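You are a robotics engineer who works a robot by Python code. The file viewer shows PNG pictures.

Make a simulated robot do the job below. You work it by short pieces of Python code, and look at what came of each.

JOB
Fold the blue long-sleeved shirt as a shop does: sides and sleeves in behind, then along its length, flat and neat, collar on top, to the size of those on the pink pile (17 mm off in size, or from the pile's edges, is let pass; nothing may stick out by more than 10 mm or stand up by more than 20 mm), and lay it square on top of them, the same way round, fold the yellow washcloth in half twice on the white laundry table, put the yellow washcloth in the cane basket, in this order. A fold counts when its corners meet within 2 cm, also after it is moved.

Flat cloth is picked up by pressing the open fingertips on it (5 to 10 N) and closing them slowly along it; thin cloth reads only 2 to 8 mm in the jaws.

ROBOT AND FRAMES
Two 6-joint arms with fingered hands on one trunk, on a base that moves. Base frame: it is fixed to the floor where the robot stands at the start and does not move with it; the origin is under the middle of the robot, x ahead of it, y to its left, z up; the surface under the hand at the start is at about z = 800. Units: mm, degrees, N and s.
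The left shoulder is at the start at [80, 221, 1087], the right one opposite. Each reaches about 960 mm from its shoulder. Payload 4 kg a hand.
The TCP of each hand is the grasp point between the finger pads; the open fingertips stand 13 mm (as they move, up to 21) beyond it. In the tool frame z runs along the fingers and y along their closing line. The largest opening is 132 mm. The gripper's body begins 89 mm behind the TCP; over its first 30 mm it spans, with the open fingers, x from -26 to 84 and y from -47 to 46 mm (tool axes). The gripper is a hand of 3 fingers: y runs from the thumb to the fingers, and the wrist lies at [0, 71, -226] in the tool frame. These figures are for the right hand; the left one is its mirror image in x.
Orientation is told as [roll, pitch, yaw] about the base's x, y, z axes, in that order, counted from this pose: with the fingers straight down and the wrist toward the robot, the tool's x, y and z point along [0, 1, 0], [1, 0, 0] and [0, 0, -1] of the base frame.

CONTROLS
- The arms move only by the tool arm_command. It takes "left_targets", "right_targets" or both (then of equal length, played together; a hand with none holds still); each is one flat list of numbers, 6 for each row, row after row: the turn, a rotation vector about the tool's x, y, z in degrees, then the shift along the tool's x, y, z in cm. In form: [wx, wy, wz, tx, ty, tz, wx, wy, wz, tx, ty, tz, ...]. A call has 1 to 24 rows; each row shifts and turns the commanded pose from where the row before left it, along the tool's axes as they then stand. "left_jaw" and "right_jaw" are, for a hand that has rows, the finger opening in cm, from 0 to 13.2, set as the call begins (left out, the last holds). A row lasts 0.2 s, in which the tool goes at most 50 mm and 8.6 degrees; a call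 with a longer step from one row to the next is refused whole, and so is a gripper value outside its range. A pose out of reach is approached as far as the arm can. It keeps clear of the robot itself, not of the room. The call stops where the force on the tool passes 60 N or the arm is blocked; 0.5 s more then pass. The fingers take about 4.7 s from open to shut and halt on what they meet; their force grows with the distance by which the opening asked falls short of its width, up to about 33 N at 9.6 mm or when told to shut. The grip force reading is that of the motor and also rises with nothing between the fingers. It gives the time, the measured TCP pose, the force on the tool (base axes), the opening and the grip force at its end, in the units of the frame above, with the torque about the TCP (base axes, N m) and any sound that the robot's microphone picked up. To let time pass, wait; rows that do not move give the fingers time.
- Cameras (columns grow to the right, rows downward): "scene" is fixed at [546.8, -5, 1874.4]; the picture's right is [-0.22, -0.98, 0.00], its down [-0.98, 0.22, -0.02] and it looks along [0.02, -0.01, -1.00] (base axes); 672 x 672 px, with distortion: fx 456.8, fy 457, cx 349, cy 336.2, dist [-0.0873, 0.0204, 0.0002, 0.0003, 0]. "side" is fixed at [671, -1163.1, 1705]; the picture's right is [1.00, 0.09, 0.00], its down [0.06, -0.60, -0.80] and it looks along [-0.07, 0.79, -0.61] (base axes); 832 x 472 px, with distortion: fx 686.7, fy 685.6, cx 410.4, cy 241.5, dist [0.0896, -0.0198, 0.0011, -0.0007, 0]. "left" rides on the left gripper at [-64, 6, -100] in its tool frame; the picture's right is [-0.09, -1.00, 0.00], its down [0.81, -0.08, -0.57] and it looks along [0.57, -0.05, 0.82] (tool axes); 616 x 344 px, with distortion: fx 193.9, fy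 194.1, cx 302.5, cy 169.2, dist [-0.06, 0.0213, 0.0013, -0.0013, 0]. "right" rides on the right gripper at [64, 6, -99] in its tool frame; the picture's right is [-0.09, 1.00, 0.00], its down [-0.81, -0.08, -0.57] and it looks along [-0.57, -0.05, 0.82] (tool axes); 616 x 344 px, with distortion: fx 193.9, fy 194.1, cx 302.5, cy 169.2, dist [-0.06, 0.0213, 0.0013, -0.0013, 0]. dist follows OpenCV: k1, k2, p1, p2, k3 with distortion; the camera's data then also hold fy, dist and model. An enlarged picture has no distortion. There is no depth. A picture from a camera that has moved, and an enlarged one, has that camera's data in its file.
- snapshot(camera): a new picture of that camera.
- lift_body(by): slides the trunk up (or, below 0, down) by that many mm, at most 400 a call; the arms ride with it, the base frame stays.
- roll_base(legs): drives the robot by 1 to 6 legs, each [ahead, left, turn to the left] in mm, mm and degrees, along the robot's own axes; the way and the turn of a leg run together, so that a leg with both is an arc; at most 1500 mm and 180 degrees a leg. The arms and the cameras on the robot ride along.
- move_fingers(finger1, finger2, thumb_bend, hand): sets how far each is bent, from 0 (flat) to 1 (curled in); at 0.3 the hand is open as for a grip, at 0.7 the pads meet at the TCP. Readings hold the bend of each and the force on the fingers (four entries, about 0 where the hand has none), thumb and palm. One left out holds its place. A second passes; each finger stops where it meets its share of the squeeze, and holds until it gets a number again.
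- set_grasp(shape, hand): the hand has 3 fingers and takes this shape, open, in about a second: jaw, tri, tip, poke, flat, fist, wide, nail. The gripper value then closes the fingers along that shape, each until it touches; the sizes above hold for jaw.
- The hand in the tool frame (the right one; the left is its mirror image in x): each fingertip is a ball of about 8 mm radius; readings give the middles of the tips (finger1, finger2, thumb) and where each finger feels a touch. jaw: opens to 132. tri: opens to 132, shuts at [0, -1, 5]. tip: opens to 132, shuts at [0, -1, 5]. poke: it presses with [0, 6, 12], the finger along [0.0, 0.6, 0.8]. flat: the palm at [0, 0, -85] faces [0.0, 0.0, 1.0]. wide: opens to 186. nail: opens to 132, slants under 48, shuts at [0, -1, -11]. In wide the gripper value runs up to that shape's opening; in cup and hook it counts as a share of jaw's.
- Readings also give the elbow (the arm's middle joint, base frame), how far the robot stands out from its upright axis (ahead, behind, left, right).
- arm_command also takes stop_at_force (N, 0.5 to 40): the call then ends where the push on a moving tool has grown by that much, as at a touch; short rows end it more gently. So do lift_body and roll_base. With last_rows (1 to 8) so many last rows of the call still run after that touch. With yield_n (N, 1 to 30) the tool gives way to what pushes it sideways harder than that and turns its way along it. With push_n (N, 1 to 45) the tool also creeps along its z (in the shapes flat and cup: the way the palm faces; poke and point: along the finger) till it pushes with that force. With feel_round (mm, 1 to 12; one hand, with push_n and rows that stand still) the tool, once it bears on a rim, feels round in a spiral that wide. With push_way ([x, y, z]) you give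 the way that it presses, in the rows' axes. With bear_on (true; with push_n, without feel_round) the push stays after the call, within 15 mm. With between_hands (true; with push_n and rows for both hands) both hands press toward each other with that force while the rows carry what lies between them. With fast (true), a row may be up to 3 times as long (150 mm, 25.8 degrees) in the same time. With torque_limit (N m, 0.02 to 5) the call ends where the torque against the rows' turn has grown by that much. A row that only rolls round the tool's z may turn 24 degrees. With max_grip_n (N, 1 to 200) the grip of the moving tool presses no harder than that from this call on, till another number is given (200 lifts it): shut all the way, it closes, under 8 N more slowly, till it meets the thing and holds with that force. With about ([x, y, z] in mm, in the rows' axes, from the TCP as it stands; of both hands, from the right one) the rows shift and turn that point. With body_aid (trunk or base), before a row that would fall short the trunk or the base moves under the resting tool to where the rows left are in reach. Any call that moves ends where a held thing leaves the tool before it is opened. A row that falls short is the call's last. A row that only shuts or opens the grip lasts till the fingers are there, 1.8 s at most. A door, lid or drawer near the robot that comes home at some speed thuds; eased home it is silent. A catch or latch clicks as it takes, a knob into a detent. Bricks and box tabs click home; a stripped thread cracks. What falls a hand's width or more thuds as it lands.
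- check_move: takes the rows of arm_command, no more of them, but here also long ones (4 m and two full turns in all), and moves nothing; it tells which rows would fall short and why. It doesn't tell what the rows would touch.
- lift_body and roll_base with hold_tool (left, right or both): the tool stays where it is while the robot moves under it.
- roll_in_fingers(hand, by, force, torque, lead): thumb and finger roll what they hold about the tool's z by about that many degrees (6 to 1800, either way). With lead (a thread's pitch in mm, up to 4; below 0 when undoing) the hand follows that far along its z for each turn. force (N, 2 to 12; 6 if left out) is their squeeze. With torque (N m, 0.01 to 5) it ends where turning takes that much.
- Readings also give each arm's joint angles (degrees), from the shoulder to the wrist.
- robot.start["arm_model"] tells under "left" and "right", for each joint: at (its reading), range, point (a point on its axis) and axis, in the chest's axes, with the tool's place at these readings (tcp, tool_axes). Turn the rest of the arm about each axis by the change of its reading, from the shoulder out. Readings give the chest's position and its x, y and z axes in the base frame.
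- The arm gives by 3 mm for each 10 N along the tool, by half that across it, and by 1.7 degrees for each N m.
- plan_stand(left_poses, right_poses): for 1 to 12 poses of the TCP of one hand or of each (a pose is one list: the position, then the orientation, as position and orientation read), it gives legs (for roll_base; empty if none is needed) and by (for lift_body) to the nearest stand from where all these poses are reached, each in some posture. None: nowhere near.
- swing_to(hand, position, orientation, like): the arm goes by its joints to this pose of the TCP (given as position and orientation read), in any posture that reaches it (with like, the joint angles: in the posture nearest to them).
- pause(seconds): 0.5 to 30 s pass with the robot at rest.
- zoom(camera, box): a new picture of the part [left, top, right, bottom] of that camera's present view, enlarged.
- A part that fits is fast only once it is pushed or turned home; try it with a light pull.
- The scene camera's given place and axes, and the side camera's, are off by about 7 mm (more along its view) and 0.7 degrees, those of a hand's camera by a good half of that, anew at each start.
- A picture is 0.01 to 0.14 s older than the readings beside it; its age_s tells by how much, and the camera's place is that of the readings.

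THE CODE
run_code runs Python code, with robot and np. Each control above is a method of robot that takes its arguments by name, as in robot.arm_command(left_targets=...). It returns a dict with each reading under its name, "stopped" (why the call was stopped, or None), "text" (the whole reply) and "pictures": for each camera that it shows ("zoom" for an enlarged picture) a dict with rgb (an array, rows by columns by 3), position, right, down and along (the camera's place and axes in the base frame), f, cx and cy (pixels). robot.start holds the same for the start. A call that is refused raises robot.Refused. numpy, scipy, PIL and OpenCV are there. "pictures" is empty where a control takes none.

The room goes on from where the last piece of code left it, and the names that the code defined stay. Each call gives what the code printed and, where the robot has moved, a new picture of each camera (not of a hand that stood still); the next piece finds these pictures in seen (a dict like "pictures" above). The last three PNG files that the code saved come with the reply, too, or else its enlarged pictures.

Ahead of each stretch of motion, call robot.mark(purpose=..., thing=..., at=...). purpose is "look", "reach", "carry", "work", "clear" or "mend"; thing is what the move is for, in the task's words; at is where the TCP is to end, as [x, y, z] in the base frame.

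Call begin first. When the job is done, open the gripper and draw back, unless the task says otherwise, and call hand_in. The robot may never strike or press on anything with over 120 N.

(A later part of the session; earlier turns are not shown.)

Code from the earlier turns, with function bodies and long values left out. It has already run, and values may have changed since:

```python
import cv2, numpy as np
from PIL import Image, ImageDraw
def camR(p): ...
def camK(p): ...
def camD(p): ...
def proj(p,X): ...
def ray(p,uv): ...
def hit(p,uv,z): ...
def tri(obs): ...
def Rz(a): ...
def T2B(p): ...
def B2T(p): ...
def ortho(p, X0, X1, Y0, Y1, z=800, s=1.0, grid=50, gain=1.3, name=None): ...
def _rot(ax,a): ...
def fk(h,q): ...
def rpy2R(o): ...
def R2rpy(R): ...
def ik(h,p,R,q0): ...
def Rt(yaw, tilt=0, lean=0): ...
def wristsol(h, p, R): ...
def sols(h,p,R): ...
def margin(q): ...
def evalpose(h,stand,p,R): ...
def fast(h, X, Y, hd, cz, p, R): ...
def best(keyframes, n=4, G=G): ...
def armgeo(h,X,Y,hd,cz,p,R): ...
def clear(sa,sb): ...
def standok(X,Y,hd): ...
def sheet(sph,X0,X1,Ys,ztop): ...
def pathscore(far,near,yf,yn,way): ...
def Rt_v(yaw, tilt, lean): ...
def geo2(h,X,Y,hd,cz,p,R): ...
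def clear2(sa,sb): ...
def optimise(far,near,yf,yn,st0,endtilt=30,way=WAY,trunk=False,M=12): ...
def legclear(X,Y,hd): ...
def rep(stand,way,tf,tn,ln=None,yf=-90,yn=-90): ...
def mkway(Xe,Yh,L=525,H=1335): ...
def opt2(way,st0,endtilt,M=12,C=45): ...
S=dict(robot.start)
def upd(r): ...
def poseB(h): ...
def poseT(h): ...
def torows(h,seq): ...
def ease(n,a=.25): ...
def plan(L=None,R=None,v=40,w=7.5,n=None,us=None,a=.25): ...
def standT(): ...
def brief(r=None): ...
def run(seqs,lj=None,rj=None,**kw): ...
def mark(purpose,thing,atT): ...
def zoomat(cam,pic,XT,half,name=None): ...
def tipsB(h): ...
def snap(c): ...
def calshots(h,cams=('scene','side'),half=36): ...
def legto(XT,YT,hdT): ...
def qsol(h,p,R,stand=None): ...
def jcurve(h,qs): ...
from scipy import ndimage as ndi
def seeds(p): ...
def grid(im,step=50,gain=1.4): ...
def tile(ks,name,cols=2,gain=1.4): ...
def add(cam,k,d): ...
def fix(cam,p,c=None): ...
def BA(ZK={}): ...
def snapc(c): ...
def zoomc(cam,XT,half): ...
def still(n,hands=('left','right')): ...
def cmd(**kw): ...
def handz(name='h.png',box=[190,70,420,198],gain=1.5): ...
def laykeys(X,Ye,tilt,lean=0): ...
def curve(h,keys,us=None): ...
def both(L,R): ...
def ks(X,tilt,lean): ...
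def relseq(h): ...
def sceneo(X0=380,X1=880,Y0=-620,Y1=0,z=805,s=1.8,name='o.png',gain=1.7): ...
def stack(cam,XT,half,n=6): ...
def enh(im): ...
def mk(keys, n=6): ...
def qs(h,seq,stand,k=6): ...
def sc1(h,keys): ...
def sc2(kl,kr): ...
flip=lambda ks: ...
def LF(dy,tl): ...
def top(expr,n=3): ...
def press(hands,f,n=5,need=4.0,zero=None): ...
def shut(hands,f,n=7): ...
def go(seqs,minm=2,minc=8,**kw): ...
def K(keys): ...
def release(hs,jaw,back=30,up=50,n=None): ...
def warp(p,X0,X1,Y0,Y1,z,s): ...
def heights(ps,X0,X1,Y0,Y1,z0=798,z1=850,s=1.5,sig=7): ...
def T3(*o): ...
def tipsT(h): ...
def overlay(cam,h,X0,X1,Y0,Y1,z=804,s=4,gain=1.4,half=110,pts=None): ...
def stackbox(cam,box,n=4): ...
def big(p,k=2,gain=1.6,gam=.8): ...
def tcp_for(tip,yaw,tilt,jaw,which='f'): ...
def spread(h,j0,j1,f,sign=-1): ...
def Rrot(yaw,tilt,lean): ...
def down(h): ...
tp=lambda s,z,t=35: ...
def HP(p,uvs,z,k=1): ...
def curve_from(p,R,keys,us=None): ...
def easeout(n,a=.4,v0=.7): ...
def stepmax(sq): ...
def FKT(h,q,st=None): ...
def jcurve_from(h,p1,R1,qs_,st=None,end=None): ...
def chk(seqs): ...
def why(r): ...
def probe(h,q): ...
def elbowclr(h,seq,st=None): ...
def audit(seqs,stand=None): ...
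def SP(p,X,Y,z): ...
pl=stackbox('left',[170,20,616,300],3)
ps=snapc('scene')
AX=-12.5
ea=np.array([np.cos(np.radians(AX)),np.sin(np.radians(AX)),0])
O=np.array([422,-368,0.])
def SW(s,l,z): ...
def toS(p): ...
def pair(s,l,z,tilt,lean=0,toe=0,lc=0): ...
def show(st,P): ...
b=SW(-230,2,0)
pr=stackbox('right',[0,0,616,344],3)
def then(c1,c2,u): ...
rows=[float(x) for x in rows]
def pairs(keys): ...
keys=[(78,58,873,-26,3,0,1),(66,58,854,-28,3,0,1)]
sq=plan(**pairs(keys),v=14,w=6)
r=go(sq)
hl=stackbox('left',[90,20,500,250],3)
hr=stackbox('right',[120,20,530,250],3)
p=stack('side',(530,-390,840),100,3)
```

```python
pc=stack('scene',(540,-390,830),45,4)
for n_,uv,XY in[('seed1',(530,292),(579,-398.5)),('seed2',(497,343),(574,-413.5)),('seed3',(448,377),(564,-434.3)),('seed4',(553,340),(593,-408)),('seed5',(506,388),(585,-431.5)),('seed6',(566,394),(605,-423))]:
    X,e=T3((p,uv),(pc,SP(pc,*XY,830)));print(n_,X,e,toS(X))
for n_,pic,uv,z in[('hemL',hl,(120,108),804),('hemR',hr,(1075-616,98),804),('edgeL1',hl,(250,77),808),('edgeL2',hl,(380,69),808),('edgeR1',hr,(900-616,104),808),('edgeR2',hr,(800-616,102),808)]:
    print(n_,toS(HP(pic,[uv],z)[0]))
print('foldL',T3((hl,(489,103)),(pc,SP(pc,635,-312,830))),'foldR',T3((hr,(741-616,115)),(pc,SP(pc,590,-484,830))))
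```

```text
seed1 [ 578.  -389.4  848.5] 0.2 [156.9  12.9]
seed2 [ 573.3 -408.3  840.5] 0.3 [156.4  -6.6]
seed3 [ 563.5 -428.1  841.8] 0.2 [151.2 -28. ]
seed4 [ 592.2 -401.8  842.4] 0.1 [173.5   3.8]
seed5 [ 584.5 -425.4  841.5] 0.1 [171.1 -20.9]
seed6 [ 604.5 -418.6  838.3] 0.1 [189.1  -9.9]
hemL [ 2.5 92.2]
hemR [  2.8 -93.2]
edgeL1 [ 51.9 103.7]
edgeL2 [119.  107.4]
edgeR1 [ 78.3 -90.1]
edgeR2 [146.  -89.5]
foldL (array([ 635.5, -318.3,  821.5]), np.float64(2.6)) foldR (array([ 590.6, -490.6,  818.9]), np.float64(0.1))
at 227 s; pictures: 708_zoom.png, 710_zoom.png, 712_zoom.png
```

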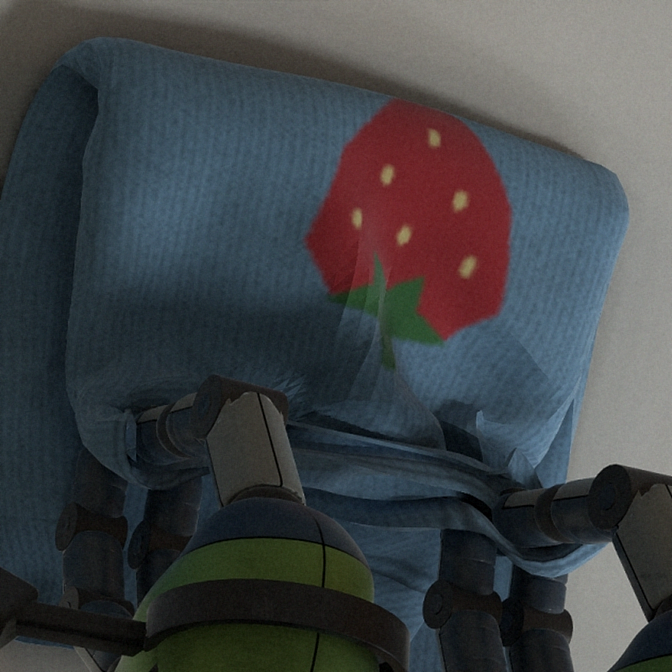

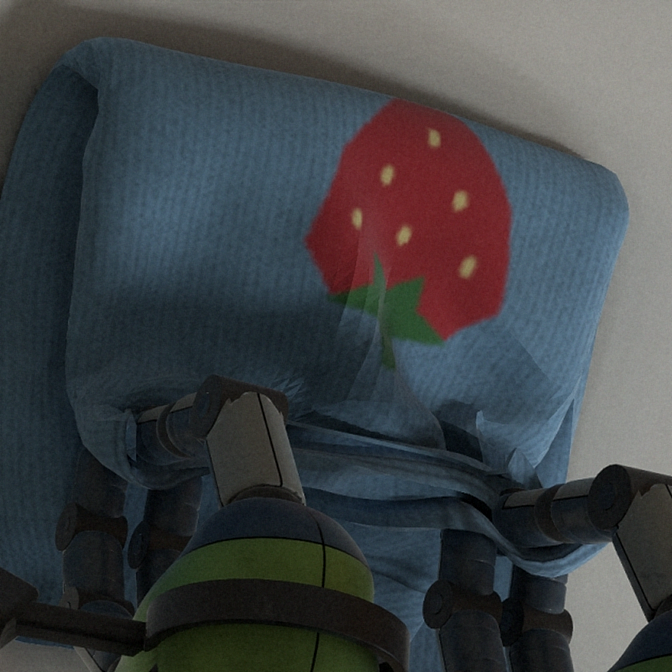

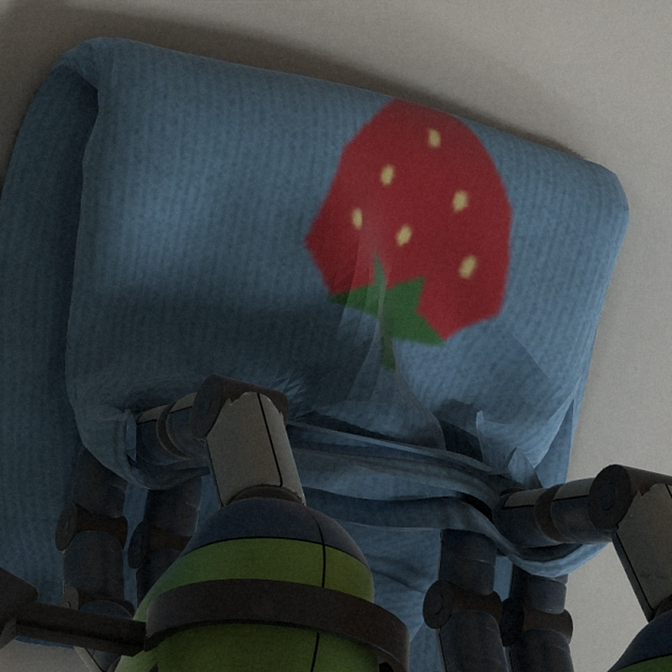

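```python
prof=[(2,0,-27),(6,-1,-25),(12,-2,-22),(19,-3,-18),(27,-4,-14),(35,-5,-10),(44,-7,-6),(53,-9,-3),(62,-11,-1),(71,-12,0),(79,-10,0),(85,-2,1),(87,13,3),(84,31,6),(78,44,8)]
sq={'left':[],'right':[]}
for a,dz,t in prof:
    P=pair(66-a,58,854+dz,t,3,0,1+min(a,30)/10)
    sq['left'].append((P['left'][0]+[0,0,-min(a,20)*.2],P['left'][1]));sq['right'].append(P['right'])
audit(sq);chk(sq)
mark('clear',"blue shirt's shoulders",sq['left'][-1][0])
r=go(sq,lj=32,rj=32);why(r)
hl=stackbox('left',[150,20,616,300],3);hr=stackbox('right',[0,20,466,300],3);tile([hl,hr],'h.png',2,1.5)
p=stack('side',(520,-380,830),100,3);Image.fromarray(big(p,1,1.5)).save('s.png')
sceneo(370,700,-560,-230,z=830,s=2.4,name='o.png');
```

```text
rows 15 left m20(axis@0) right m19(axis@0) clr 32
   elbow-column {'left': 250, 'right': 249}
every row is in reach
left fingertips at the last pose, as now bent (base frame): [[340.0, -379.0, 889.0], [331.0, -401.0, 890.0], [349.0, -396.0, 888.0]]
right fingertips at the last pose, as now bent (base frame): [[283.0, -507.0, 894.0], [294.0, -486.0, 893.0], [300.0, -502.0, 893.0]]
rows 15 left m20(axis@0) right m19(axis@0) clr 32
   elbow-column {'left': 250, 'right': 249}
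left t 231.2 [ 423.6 -304.4  892.9] rpy [  2.9  -7.9 167.4] F [-1.6 -0.1  1.4] w 32.3 g 0.0 q [ -57.  -31.  119.  -27.  -69. -116.]
right t 231.2 [ 398.9 -418.9  897. ] rpy [ -3.1  -7.8 167.8] F [ 0.6 -0.6  0.5] w 32.6 g 0.0 q [ -57.  -31.  119.  -27.  -70. -117.]
!! stops so far: 1
h.png cell 616 346
at 231 s; pictures: scene, right, left, side, h.png, s.png, o.png
```

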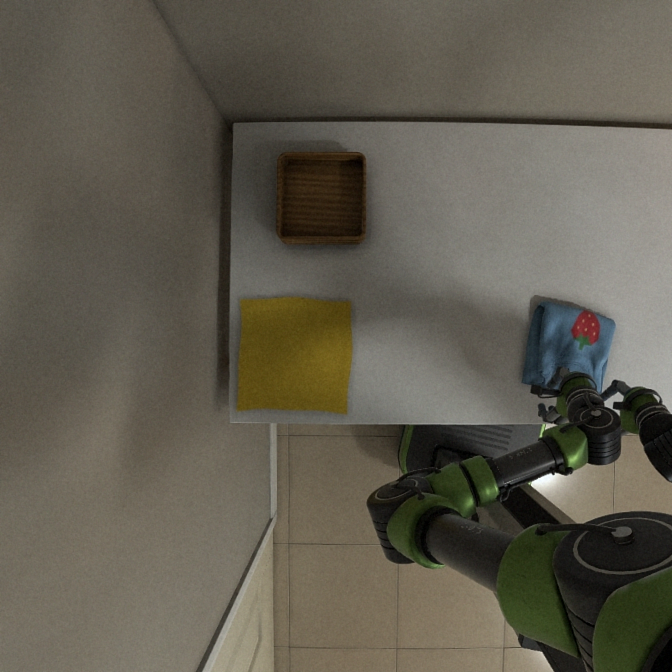

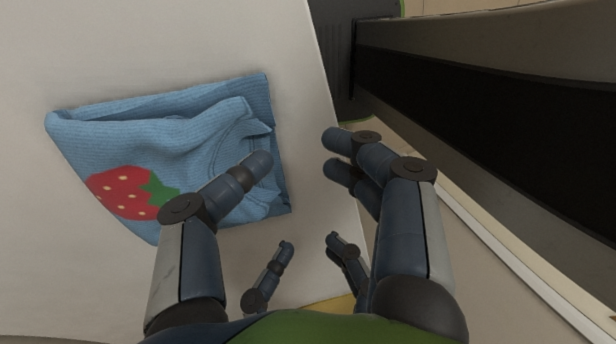

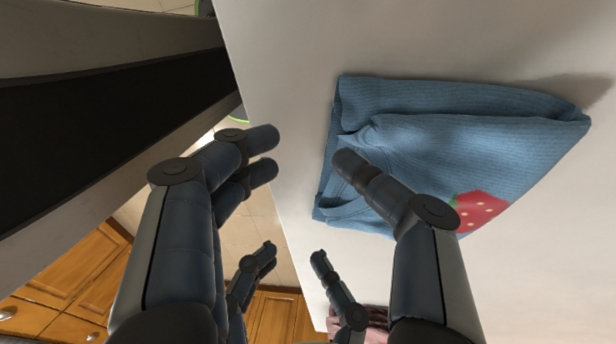

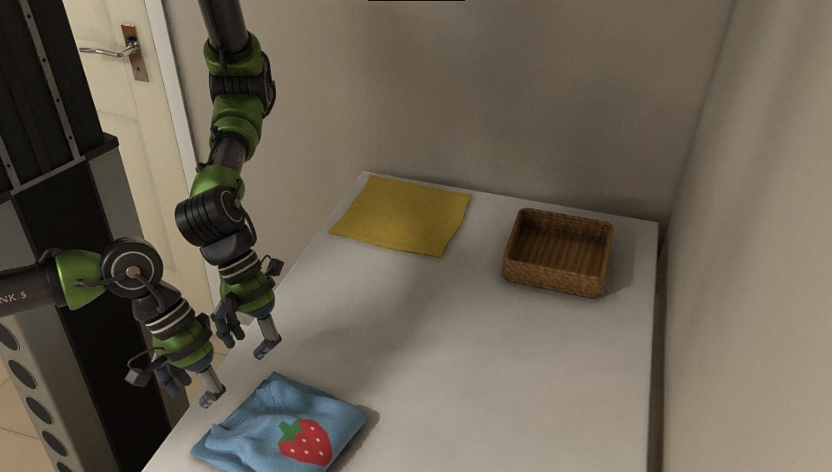

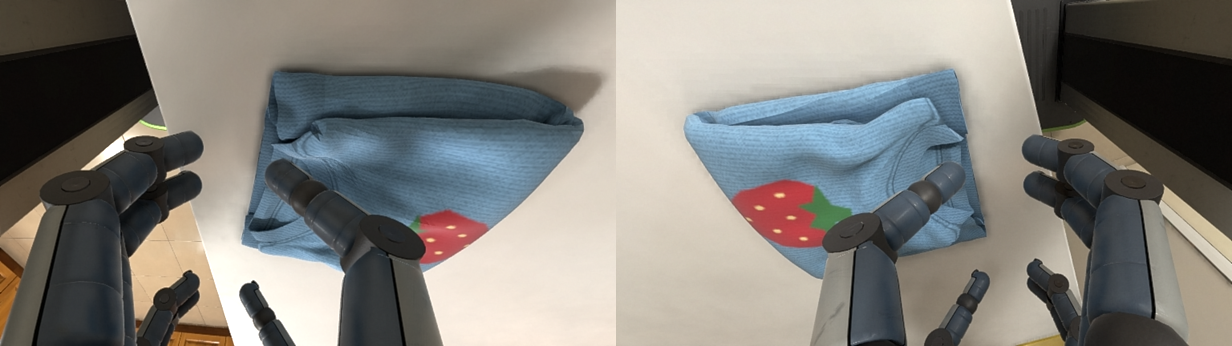

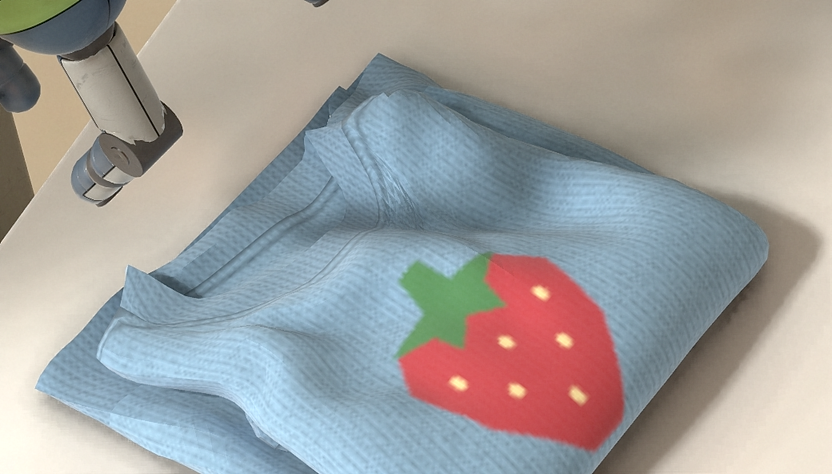

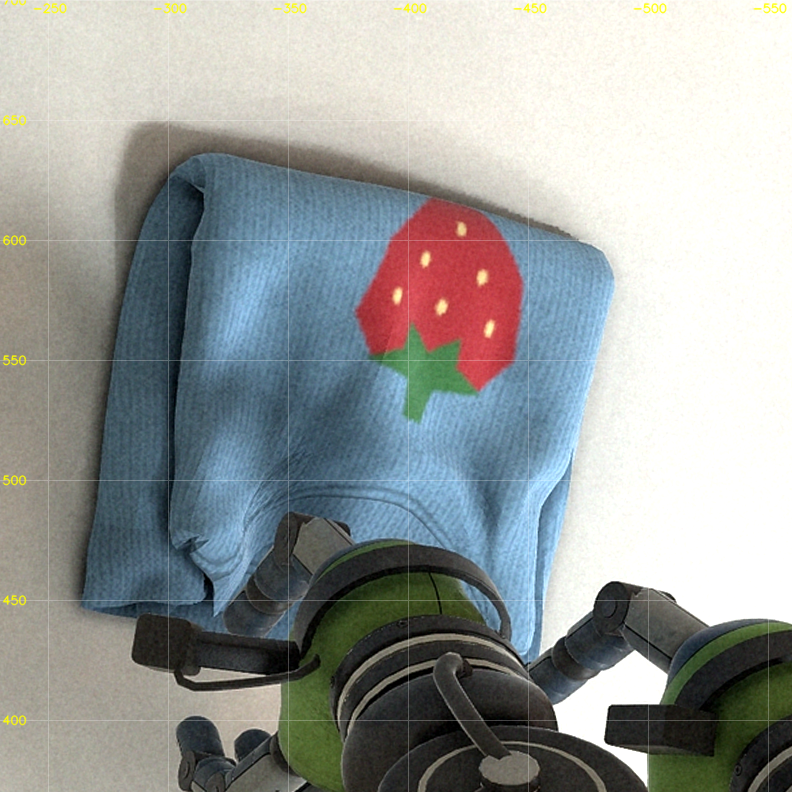

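```python
import matplotlib
from scipy import ndimage as ndi
def orthoS(p,s0,s1,l0,l1,z,sc=2.,O_=None,ea_=None):
    O_=O if O_ is None else O_;ea_=ea if ea_ is None else ea_;el_=np.array([-ea_[1],ea_[0],0])
    H=int((s1-s0)*sc);W=int((l1-l0)*sc);ss=s1-(np.arange(H)+.5)/sc;ll=l1-(np.arange(W)+.5)/sc
    SS,LL=np.meshgrid(ss,ll,indexing='ij');Z=np.broadcast_to(z,SS.shape)
    pts=O_+SS.ravel()[:,None]*ea_+LL.ravel()[:,None]*el_+Z.ravel()[:,None]*[0,0,1]
    uv=proj(p,T2B(pts)).reshape(H,W,2).astype(np.float32)
    return cv2.remap(np.ascontiguousarray(p['rgb'].astype(np.float32)),uv[...,0],uv[...,1],cv2.INTER_LINEAR)
def sweep(pics,box,zs,sc=1.5,win=7,O_=None,ea_=None,col='blue'):
    C=[]
    for z in zs:
        F=[];M=[]
        for p in pics:
            im=orthoS(p,*box,z,sc,O_,ea_);g=np.log(im.sum(2)+20)
            m=((im[...,2]>im[...,0]*1.22)|((im[...,0]>im[...,1]*1.5))|(im[...,1]>im[...,0]*1.2))&(im.sum(2)>p.get('thr',150)) if col=='blue' else im.sum(2)>30
            g=ndi.gaussian_filter(g,.7*sc)-ndi.gaussian_filter(g,3*sc);g=g/np.sqrt(ndi.gaussian_filter(g*g,4*sc)+1e-5)
            F.append(g);M.append(m.astype(float))
        c=0;w=0
        for i in range(len(pics)):
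            for j in range(i):
                m=M[i]*M[j];c=c+F[i]*F[j]*m;w=w+m
        C.append(ndi.gaussian_filter(c,win*sc*.7)/(ndi.gaussian_filter(w,win*sc*.7)+.3))
    C=np.array(C);k=C.argmax(0);return np.array(zs)[k],C.max(0)
def showH(Z,Q,box,name,z0,z1,thr=.15,k=2,step=20):
    im=cv2.applyColorMap((np.clip((Z-z0)/(z1-z0),0,1)*255).astype(np.uint8),cv2.COLORMAP_TURBO)[...,::-1].copy();im[Q<thr]=im[Q<thr]//4
    sc=Z.shape[0]/(box[1]-box[0]);im=cv2.resize(im,None,fx=k,fy=k,interpolation=cv2.INTER_NEAREST)
    for s in np.arange(box[0]+10,box[1],step):
        for l in np.arange(box[2]+10,box[3],step):
            r,c=int((box[1]-s)*sc),int((box[3]-l)*sc)
            if Q[r,c]>=thr: cv2.putText(im,'%d'%(Z[r,c]-800),(c*k-9,r*k+4),0,.45,(0,0,0),1,cv2.LINE_AA)
    if name: Image.fromarray(im).save(name)
    return im
pl=stackbox('left',[300,50,616,250],5);pr=stackbox('right',[30,50,310,260],5);ps=stack('side',(520,-380,830),100,5);pc=stack('scene',(530,-385,830),52,6)
box=(-10,210,-110,120)
Z,Q=sweep([pl,pr,ps,pc],box,np.arange(802,866,1.))
a=showH(Z,Q,box,None,800,860,.12)
b=cv2.resize(np.clip(orthoS(ps,*box,ndi.median_filter(Z,9),1.5)*1.4,0,255).astype(np.uint8),None,fx=2,fy=2)
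Image.fromarray(np.hstack([a,b])).save('o.png')
```

```text
Traceback (most recent call last):
  File "code112", line 1, in <module>
    import matplotlib
ModuleNotFoundError: No module named 'matplotlib'
at 231 s; pictures: none, as the robot has not moved
```

```python
from scipy import ndimage as ndi
def orthoS(p,s0,s1,l0,l1,z,sc=2.,O_=None,ea_=None):
    O_=O if O_ is None else O_;ea_=ea if ea_ is None else ea_;el_=np.array([-ea_[1],ea_[0],0])
    H=int((s1-s0)*sc);W=int((l1-l0)*sc);ss=s1-(np.arange(H)+.5)/sc;ll=l1-(np.arange(W)+.5)/sc
    SS,LL=np.meshgrid(ss,ll,indexing='ij');Z=np.broadcast_to(z,SS.shape)
    pts=O_+SS.ravel()[:,None]*ea_+LL.ravel()[:,None]*el_+Z.ravel()[:,None]*np.array([0,0,1.])
    uv=proj(p,T2B(pts)).reshape(H,W,2).astype(np.float32)
    return cv2.remap(np.ascontiguousarray(p['rgb'].astype(np.float32)),uv[...,0],uv[...,1],cv2.INTER_LINEAR)
def sweep(pics,box,zs,sc=1.5,win=7,O_=None,ea_=None,col='blue'):
    C=[]
    for z in zs:
        F=[];M=[]
        for p in pics:
            im=orthoS(p,*box,z,sc,O_,ea_);g=np.log(im.sum(2)+20)
            m=((im[...,2]>im[...,0]*1.22)|((im[...,0]>im[...,1]*1.5))|(im[...,1]>im[...,0]*1.2))&(im.sum(2)>p.get('thr',130)) if col=='blue' else im.sum(2)>30
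            g=ndi.gaussian_filter(g,.7*sc)-ndi.gaussian_filter(g,3*sc);g=g/np.sqrt(ndi.gaussian_filter(g*g,4*sc)+1e-5)
            F.append(g);M.append(m.astype(float))
        c=0;w=0
        for i in range(len(pics)):
            for j in range(i):
                m=M[i]*M[j];c=c+F[i]*F[j]*m;w=w+m
        C.append(ndi.gaussian_filter(c,win*sc*.7)/(ndi.gaussian_filter(w,win*sc*.7)+.3))
    C=np.array(C);k=C.argmax(0);return np.array(zs)[k],C.max(0)
def showH(Z,Q,box,name,z0,z1,thr=.15,k=2,step=20):
    im=cv2.applyColorMap((np.clip((Z-z0)/(z1-z0),0,1)*255).astype(np.uint8),cv2.COLORMAP_TURBO)[...,::-1].copy();im[Q<thr]=im[Q<thr]//4
    sc=Z.shape[0]/(box[1]-box[0]);im=cv2.resize(im,None,fx=k,fy=k,interpolation=cv2.INTER_NEAREST)
    for s in np.arange(box[0]+10,box[1],step):
        for l in np.arange(box[2]+10,box[3],step):
            r,c=int((box[1]-s)*sc),int((box[3]-l)*sc)
            if Q[r,c]>=thr: cv2.putText(im,'%d'%(Z[r,c]-800),(c*k-9,r*k+4),0,.45,(0,0,0),1,cv2.LINE_AA)
    if name: Image.fromarray(im).save(name)
    return im
pl=stackbox('left',[300,50,616,250],5);pr=stackbox('right',[30,50,310,260],5);ps=stack('side',(520,-380,830),100,5);pc=stack('scene',(530,-385,830),52,6)
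box=(-10,210,-110,120)
Z,Q=sweep([pl,pr,ps,pc],box,np.arange(802,866,1.))
a=showH(Z,Q,box,None,800,860,.12)
b=cv2.resize(np.clip(orthoS(ps,*box,ndi.median_filter(Z,9),1.5)*1.4,0,255).astype(np.uint8),None,fx=2,fy=2)
Image.fromarray(np.hstack([a,b])).save('o.png')
```

```text
at 231 s; pictures: o.png
```

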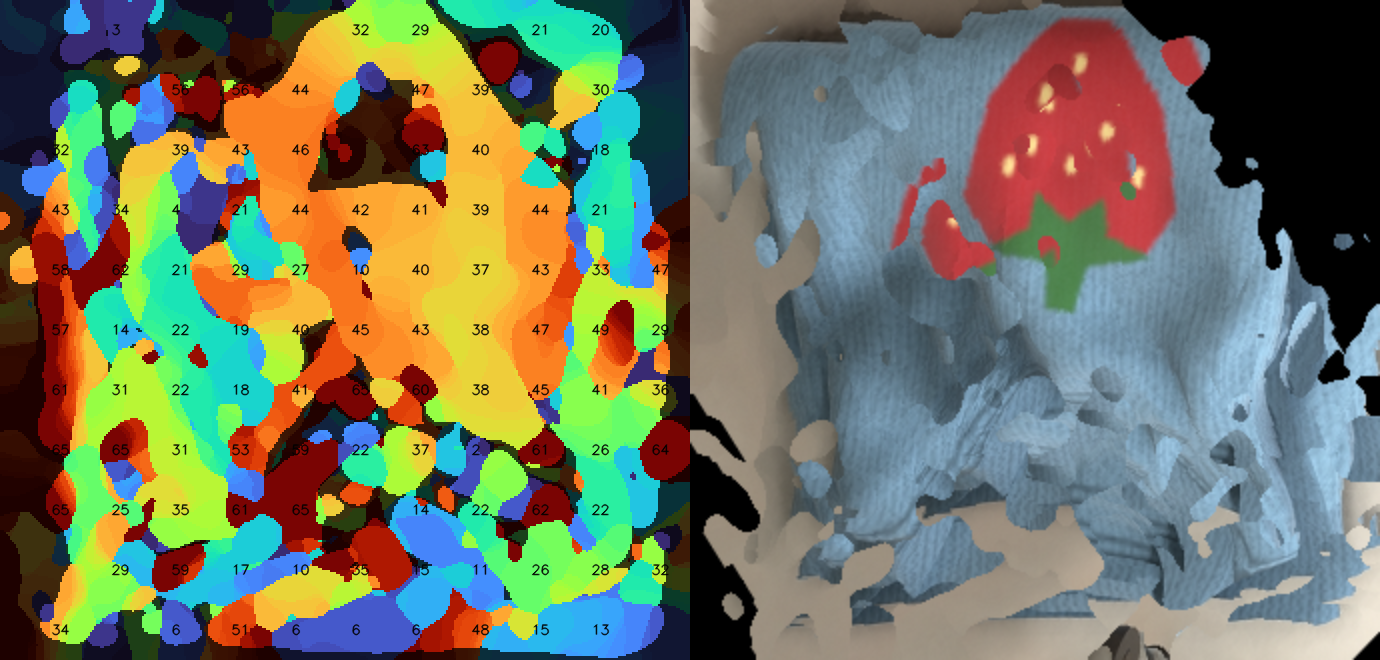

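```python
def pairP(X,l,z,tilt,lean=8,toe=15,Yc=-884,ax=0.):
    e=np.array([-np.sin(np.radians(ax)),np.cos(np.radians(ax)),0]);c=np.array([X,Yc,z])
    return {'left':(c+e*l,Rt(ax+180+toe,tilt,lean)),'right':(c-e*l,Rt(ax+180-toe,tilt,-lean))}
def legclr(X,Y,hd,leg=(375,-1040)):
    d=np.abs(Rz(-hd)[:2,:2]@(np.array(leg)-[X,Y]));return np.hypot(*np.maximum(d-160,0))-130-22
poses=[pairP(430,48,1050,0),pairP(520,48,990,12),pairP(585,48,878,28),pairP(640,48,880,28)]
res=[]
for X in(0,40,80,120,160,200):
  for Y in(-680,-720,-760,-800,-850):
    for hd in(-25,-12,0,10):
      lc=legclr(X,Y,hd)
      if lc<35: continue
      for cz in(1420,1470,1518):
        st2=(X,Y,hd,cz);m=1e9;ok=True
        for P in poses:
            g={h:geo2(h,*st2,P[h][0][None],P[h][1][None]) for h in P}
            m=min(m,min(g[h][0].min() for h in P),clear2(g['left'][1],g['right'][1])[0],min(elbowclr(h,[P[h]],st2)[0] for h in P)-90)
        if m<3: continue
        q7=max(abs(qsol(h,*P[h],st2)[5]) for P in poses for h in P)
        res.append((round(min(m,172-q7),1),X,Y,hd,cz,round(m),round(q7),round(lc)))
res.sort(reverse=True)
for x in res[:14]: print(x)
for k in('pile3','pile5'):
    pass
pL5=snapc('left');Image.fromarray(big(stackbox('left',[150,230,420,344],3),2,1.5)).save('h.png')
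```

```text
(np.float64(12.5), 80, -760, -12, 1518, 12, 159, 42)
(np.float64(10.4), 0, -850, 0, 1420, 10, 151, 65)
(np.float64(9.5), 40, -760, -12, 1470, 9, 159, 78)
(np.float64(8.4), 40, -720, -12, 1470, 9, 164, 97)
(np.float64(8.4), 40, -800, -12, 1470, 8, 155, 66)
(np.float64(8.1), 80, -720, -12, 1518, 12, 164, 64)
(np.float64(7.7), 120, -720, -25, 1518, 8, 164, 56)
(np.float64(7.7), 120, -760, -25, 1518, 8, 160, 37)
(np.float64(7.6), 0, -800, 0, 1420, 8, 156, 77)
(np.float64(7.0), 40, -800, -12, 1420, 7, 155, 66)
(np.float64(6.7), 80, -760, -12, 1470, 7, 159, 42)
(np.float64(6.7), 40, -800, 0, 1470, 7, 156, 40)
(np.float64(6.1), 80, -720, -12, 1470, 6, 163, 64)
(np.float64(5.8), 40, -760, -12, 1420, 6, 159, 78)
at 231 s; pictures: h.png
```

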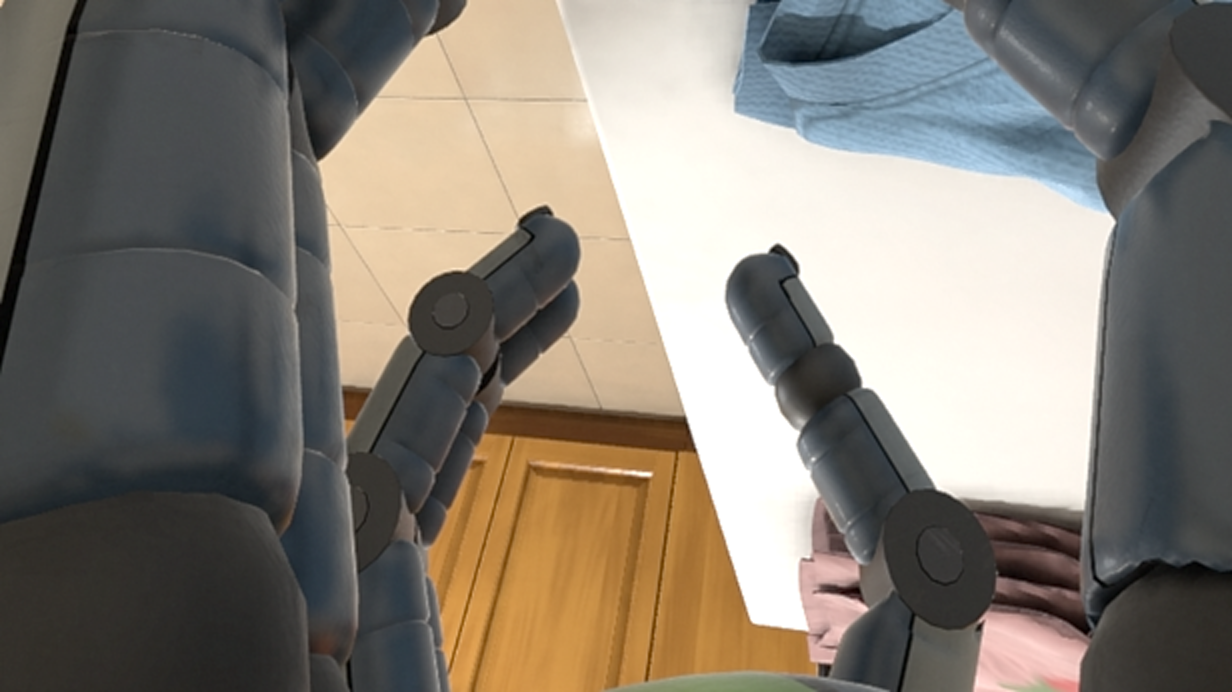

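```python
hh=stackbox('left',[150,230,420,344],1);print('cabinet foot',HP(hh,[(500,402),(680,417)],0,2))
def gpose(h,sf,lf,zf,tilt,jaw,toe=15,lean=8):
    sg=1 if h=='left' else -1;R=Rt(AX+180+sg*toe,tilt,sg*lean)
    return (SW(sf,lf,zf)-R@np.array([0,jaw/2+8,5.]),R)
FG={'left':(151,43),'right':(147,-35)}
st=standT()
G1={h:gpose(h,*FG[h],830,13,44) for h in FG};G0={h:gpose(h,FG[h][0]-2,FG[h][1],868,13,44) for h in FG}
for h in FG:
    p_,R_=G1[h];print(h,'thumb',toS(p_+R_@[0,-31,4]),(p_+R_@[0,-31,4])[2].round(1),'f',[(toS(p_+R_@[x,30,5]),(p_+R_@[x,30,5])[2].round(1)) for x in(-12,12)])
show(st,G1);show(st,G0)
M=pair(110,55,905,11,6,9,4)
sq=plan(**both([M['left'],G0['left'],G1['left']],[M['right'],G0['right'],G1['right']]),v=26);audit(sq);chk(sq)
```

```text
cabinet foot [[ -587.5 -2783.8     0. ]
 [  -52.1 -2757.8     0. ]]
left thumb [208.6  58.6] 817.2 f [(array([147.6,  54.4]), np.float64(828.4)), (array([154.4,  31.6]), np.float64(831.6))]
right thumb [204.6 -50.6] 817.2 f [(array([150.4, -23.6]), np.float64(831.6)), (array([143.6, -46.4]), np.float64(828.4))]
[[-26, -5, 88, -15, -58, -131], [-26, -6, 88, -15, -59, -130]] m55 clr38 elb [182, 182]
[[-26, -7, 96, -14, -65, -132], [-27, -7, 96, -14, -65, -131]] m50 clr38 elb [179, 178]
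rows 15 left m27(axis@0) right m28(elb@0) clr 34
   elbow-column {'left': 169, 'right': 169}
every row is in reach
left fingertips at the last pose, as now bent (base frame): [[489.0, -470.0, 827.0], [486.0, -494.0, 831.0], [535.0, -491.0, 819.0]]
right fingertips at the last pose, as now bent (base frame): [[440.0, -563.0, 827.0], [456.0, -546.0, 830.0], [484.0, -586.0, 819.0]]
at 231 s; pictures: scene, side, 766_zoom.png
```

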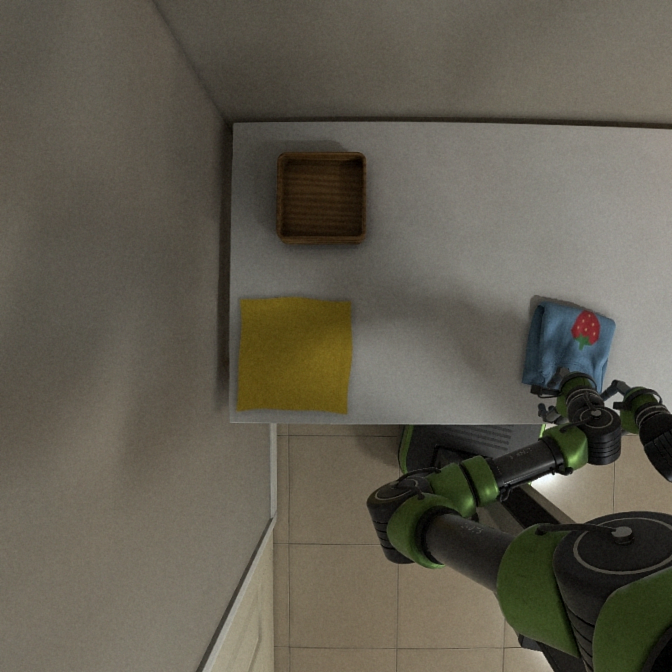

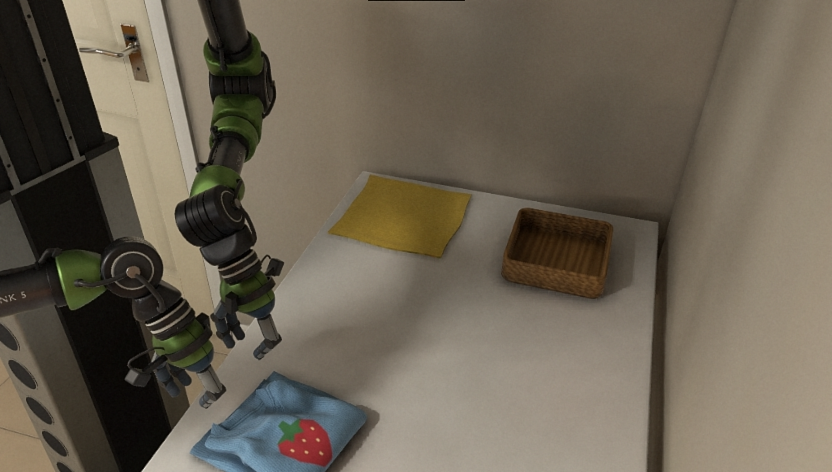

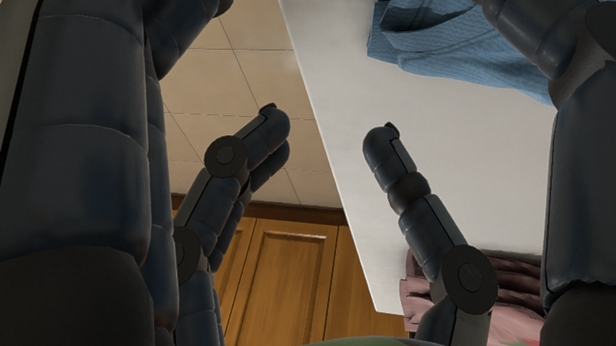

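```python
mark('reach',"folded blue shirt",G1['left'][0])
r=go(sq,lj=44,rj=44);why(r)
hl=stackbox('left',[150,40,460,260],3);hr=stackbox('right',[150,40,460,260],3);tile([hl,hr],'h.png',2,1.5)
p=stack('side',(580,-400,830),70,3);Image.fromarray(big(p,1,1.5)).save('s.png')
for h in FG: print(h,[(toS(t),t[2].round(1)) for t in tipsT(h)])
```

```text
rows 15 left m27(axis@0) right m28(elb@0) clr 34
   elbow-column {'left': 169, 'right': 169}
left t 234.6 [ 609.1 -356.6  828.1] rpy [   8.1  -13.1 -177.3] F [-1.2  0.   2.4] w 43.8 g 0.0 q [ -26.   -6.   89.  -15.  -59. -130.]
right t 234.6 [ 584.3 -449.3  828. ] rpy [ -7.7 -12.9 152.3] F [ 0.9 -0.4  2.4] w 44.2 g 0.0 q [ -27.   -6.   89.  -15.  -59. -129.]
!! stops so far: 1
h.png cell 616 346
left [(array([148. ,  54.4]), np.float64(828.6)), (array([154.8,  31.8]), np.float64(832.1)), (array([208.3,  58.7]), np.float64(817.0))]
right [(array([143.6, -47.2]), np.float64(827.6)), (array([151. , -24.6]), np.float64(830.9)), (array([204.9, -51.2]), np.float64(817.1))]
at 236 s; pictures: scene, right, left, side, h.png, s.png
```

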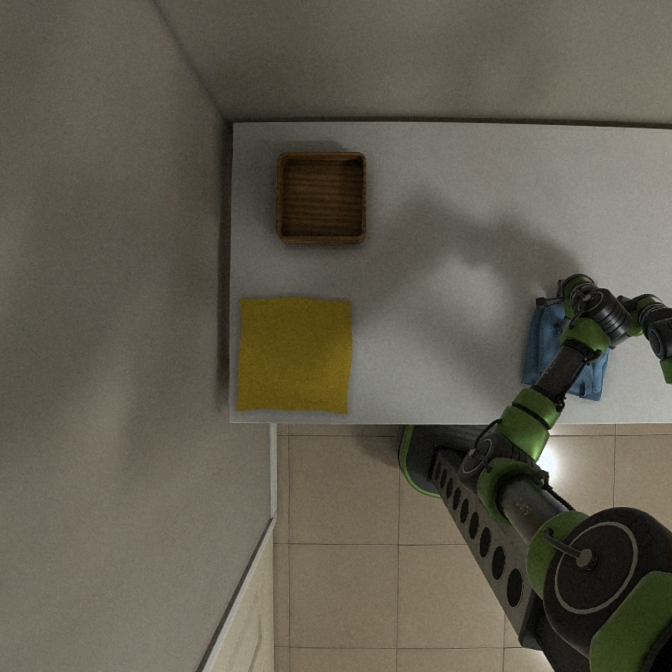

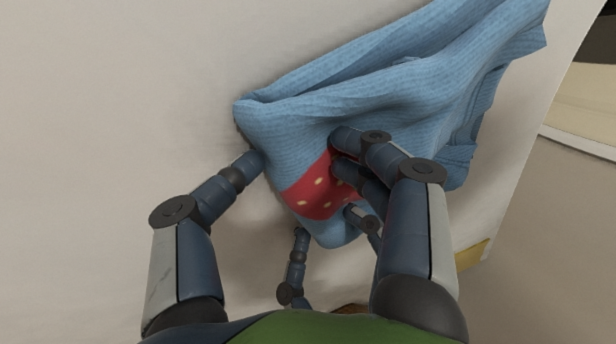

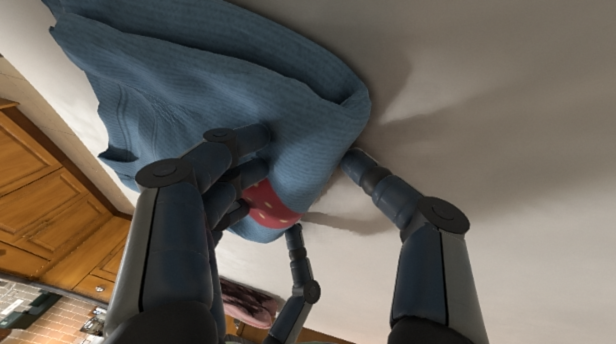

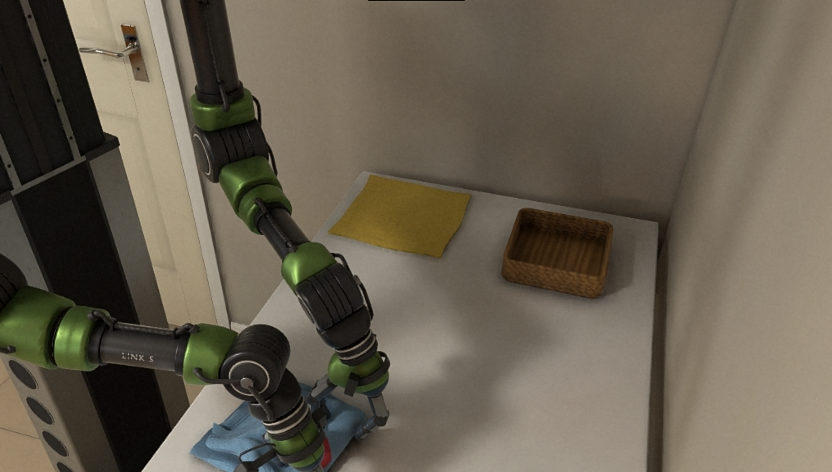

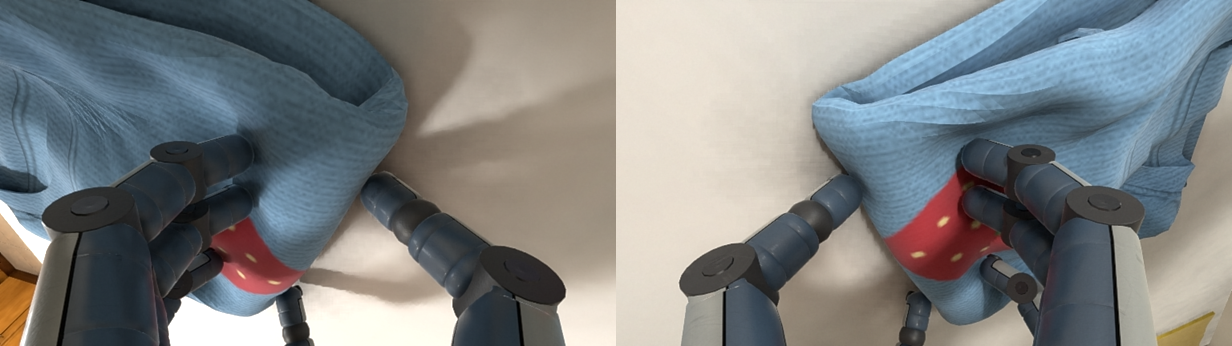

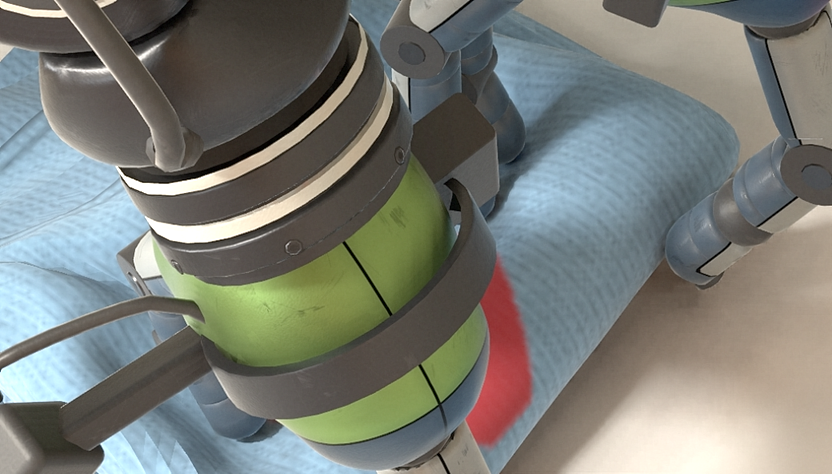

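```python
mark('reach',"folded blue shirt",G1['left'][0]+[0,0,-8])
r=run({h:[(poseT(h)[0]+[0,0,-dz],poseT(h)[1]) for dz in(3,6,7.5,7.5)] for h in('left','right')});why(r)
for h in FG: print(h,[(toS(t),t[2].round(1)) for t in tipsT(h)],S[h+'_finger forces'])
print({k:v for k,v in S.items() if 'touch' in k})
hl=stackbox('left',[200,80,420,230],3);hr=stackbox('right',[190,80,410,230],3);tile([hl,hr],'h.png',2,1.5)
```

```text
left t 236.9 [ 610.2 -356.6  822.1] rpy [   8.1  -13.  -177.3] F [-1.   0.3  5.3] w 43.8 g 0.2 q [ -26.   -5.   87.  -15.  -58. -130.]
right t 236.9 [ 585.4 -449.7  822.8] rpy [ -7.8 -12.9 152.3] F [ 0.1 -0.9  8.3] w 44.2 g 0.0 q [ -27.   -6.   88.  -16.  -58. -129.]
!! stops so far: 1
left [(array([149.1,  54.7]), np.float64(822.5)), (array([155.8,  32.1]), np.float64(826.0)), (array([209.4,  59. ]), np.float64(811.0))] [0.0, 0.0, 0.0, 0.0, 2.5, 0.1]
right [(array([144.7, -47.3]), np.float64(822.4)), (array([152.1, -24.7]), np.float64(825.7)), (array([206. , -51.4]), np.float64(811.9))] [0.0, 0.1, 0.0, 0.0, 3.5, 0.0]
{'left_touch': [None, None, [-4.8, -33.6, 14.0]], 'right_touch': [None, None, [4.9, -32.4, 14.7]]}
h.png cell 616 346
at 237 s; pictures: scene, right, left, side, h.png
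```

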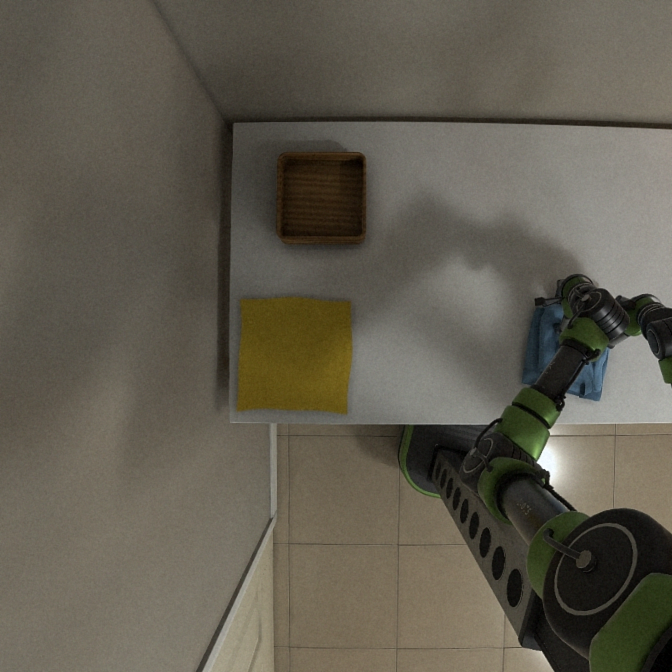

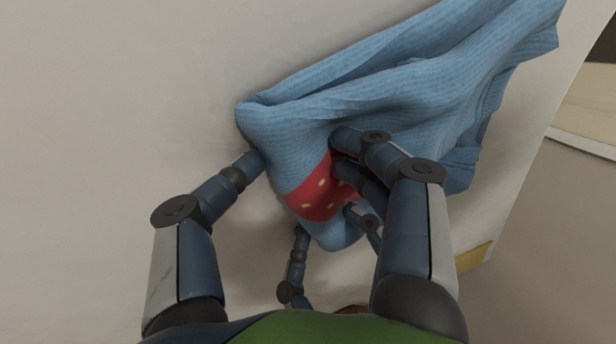

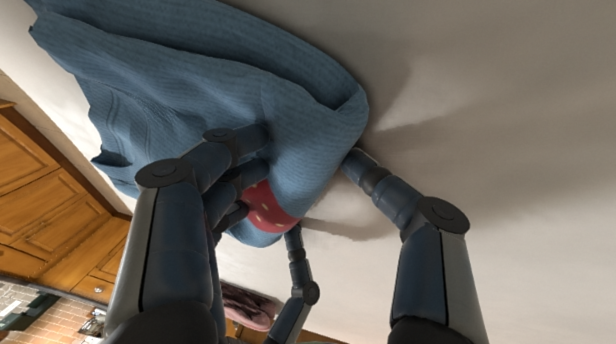

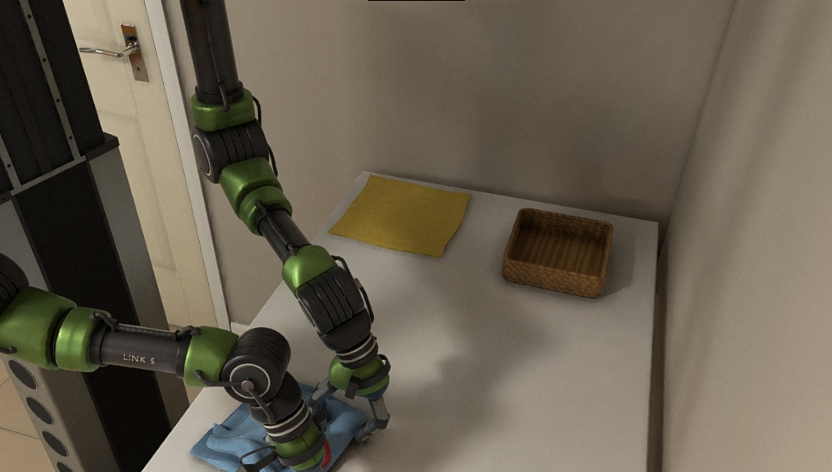

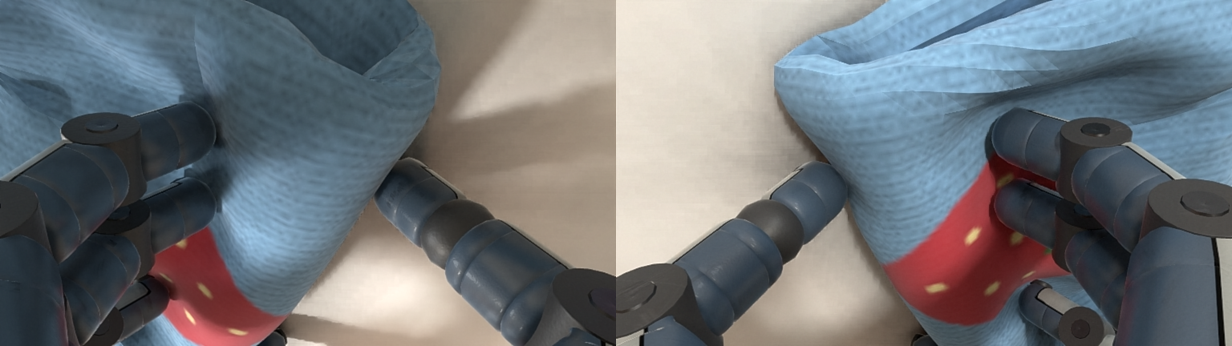

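```python
ws=[40,34.5,29,23.5,18,13,10,9,9,9]
sq={}
for h,zend in(('left',820.8),('right',823.3)):
    t=tipsT(h);fm=(t[0]+t[1])/2;s_,l_=toS(fm);seq=[]
    for i,w in enumerate(ws):
        zf=fm[2]+(zend-fm[2])*min(1,(i+1)/2)
        best=min(np.arange(5,40,.25),key=lambda tl:abs((lambda P:(P[0]+P[1]@[0,-w/2-9,4])[2])(gpose(h,s_,l_,zf,tl,w))-811.2))
        seq.append(gpose(h,s_,l_,zf,best,w))
    print(h,[R2rpy(b)[1].round(0) for a,b in seq]);sq[h]=seq
audit(sq);stepmax(sq)
mark('reach',"folded blue shirt",sq['left'][-1][0])
r=go(sq,lj=0,rj=0,push_n=7,push_way=[0,-.33,.94],max_grip_n=22);why(r)
for h in FG: print(h,[(toS(t),t[2].round(1)) for t in tipsT(h)],S[h+'_fingertips'],S[h+'_finger forces'])
hl=stackbox('left',[150,40,460,260],3);hr=stackbox('right',[150,40,460,260],3);tile([hl,hr],'h.png',2,1.5)
p=stack('side',(560,-390,830),85,3);Image.fromarray(big(p,1,1.5)).save('s.png')
```

```text
left [np.float64(-12.0), np.float64(-12.0), np.float64(-13.0), np.float64(-15.0), np.float64(-18.0), np.float64(-20.0), np.float64(-23.0), np.float64(-24.0), np.float64(-24.0), np.float64(-24.0)]
right [np.float64(-14.0), np.float64(-15.0), np.float64(-17.0), np.float64(-19.0), np.float64(-22.0), np.float64(-26.0), np.float64(-29.0), np.float64(-30.0), np.float64(-30.0), np.float64(-30.0)]
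rows 10 left m51(wrist@7) right m47(wrist@7) clr 36
   elbow-column {'left': 180, 'right': 183}
left max step 2.8 3.0
right max step 2.7 4.0
rows 10 left m51(wrist@7) right m47(wrist@7) clr 36
   elbow-column {'left': 180, 'right': 183}
left t 239.9 [ 593.6 -357.   820.7] rpy [   7.9  -23.8 -177.3] F [-1.3 -1.   6.1] w 8.6 g 21.9 q [ -23.   -2.   84.   -6.  -65. -136.]
right t 239.9 [ 570.  -441.6  823.2] rpy [ -8.1 -30.1 152.5] F [2.3 1.1 6.3] w 11.2 g 21.6 q [ -21.    1.   80.   -1.  -69. -139.]
!! stops so far: 1
left [(array([149.6,  55.6]), np.float64(818.3)), (array([155.7,  32.5]), np.float64(821.6)), (array([175.5,  50.4]), np.float64(812.8))] [[-12.4, 10.9, 5.8], [11.7, 12.4, 6.1], [-0.1, -12.9, 3.0]] [0.0, 0.1, 0.0, 0.0, 0.1, 0.0]
right [(array([146.3, -47.3]), np.float64(822.5)), (array([153. , -24.9]), np.float64(826.4)), (array([171.7, -42.4]), np.float64(813.2))] [[11.7, 9.8, 4.9], [-12.0, 11.2, 4.5], [0.0, -15.0, 2.9]] [0.0, 0.0, 0.0, 0.1, 0.0, 0.0]
h.png cell 616 346
at 241 s; pictures: scene, right, left, side, h.png, s.png
```

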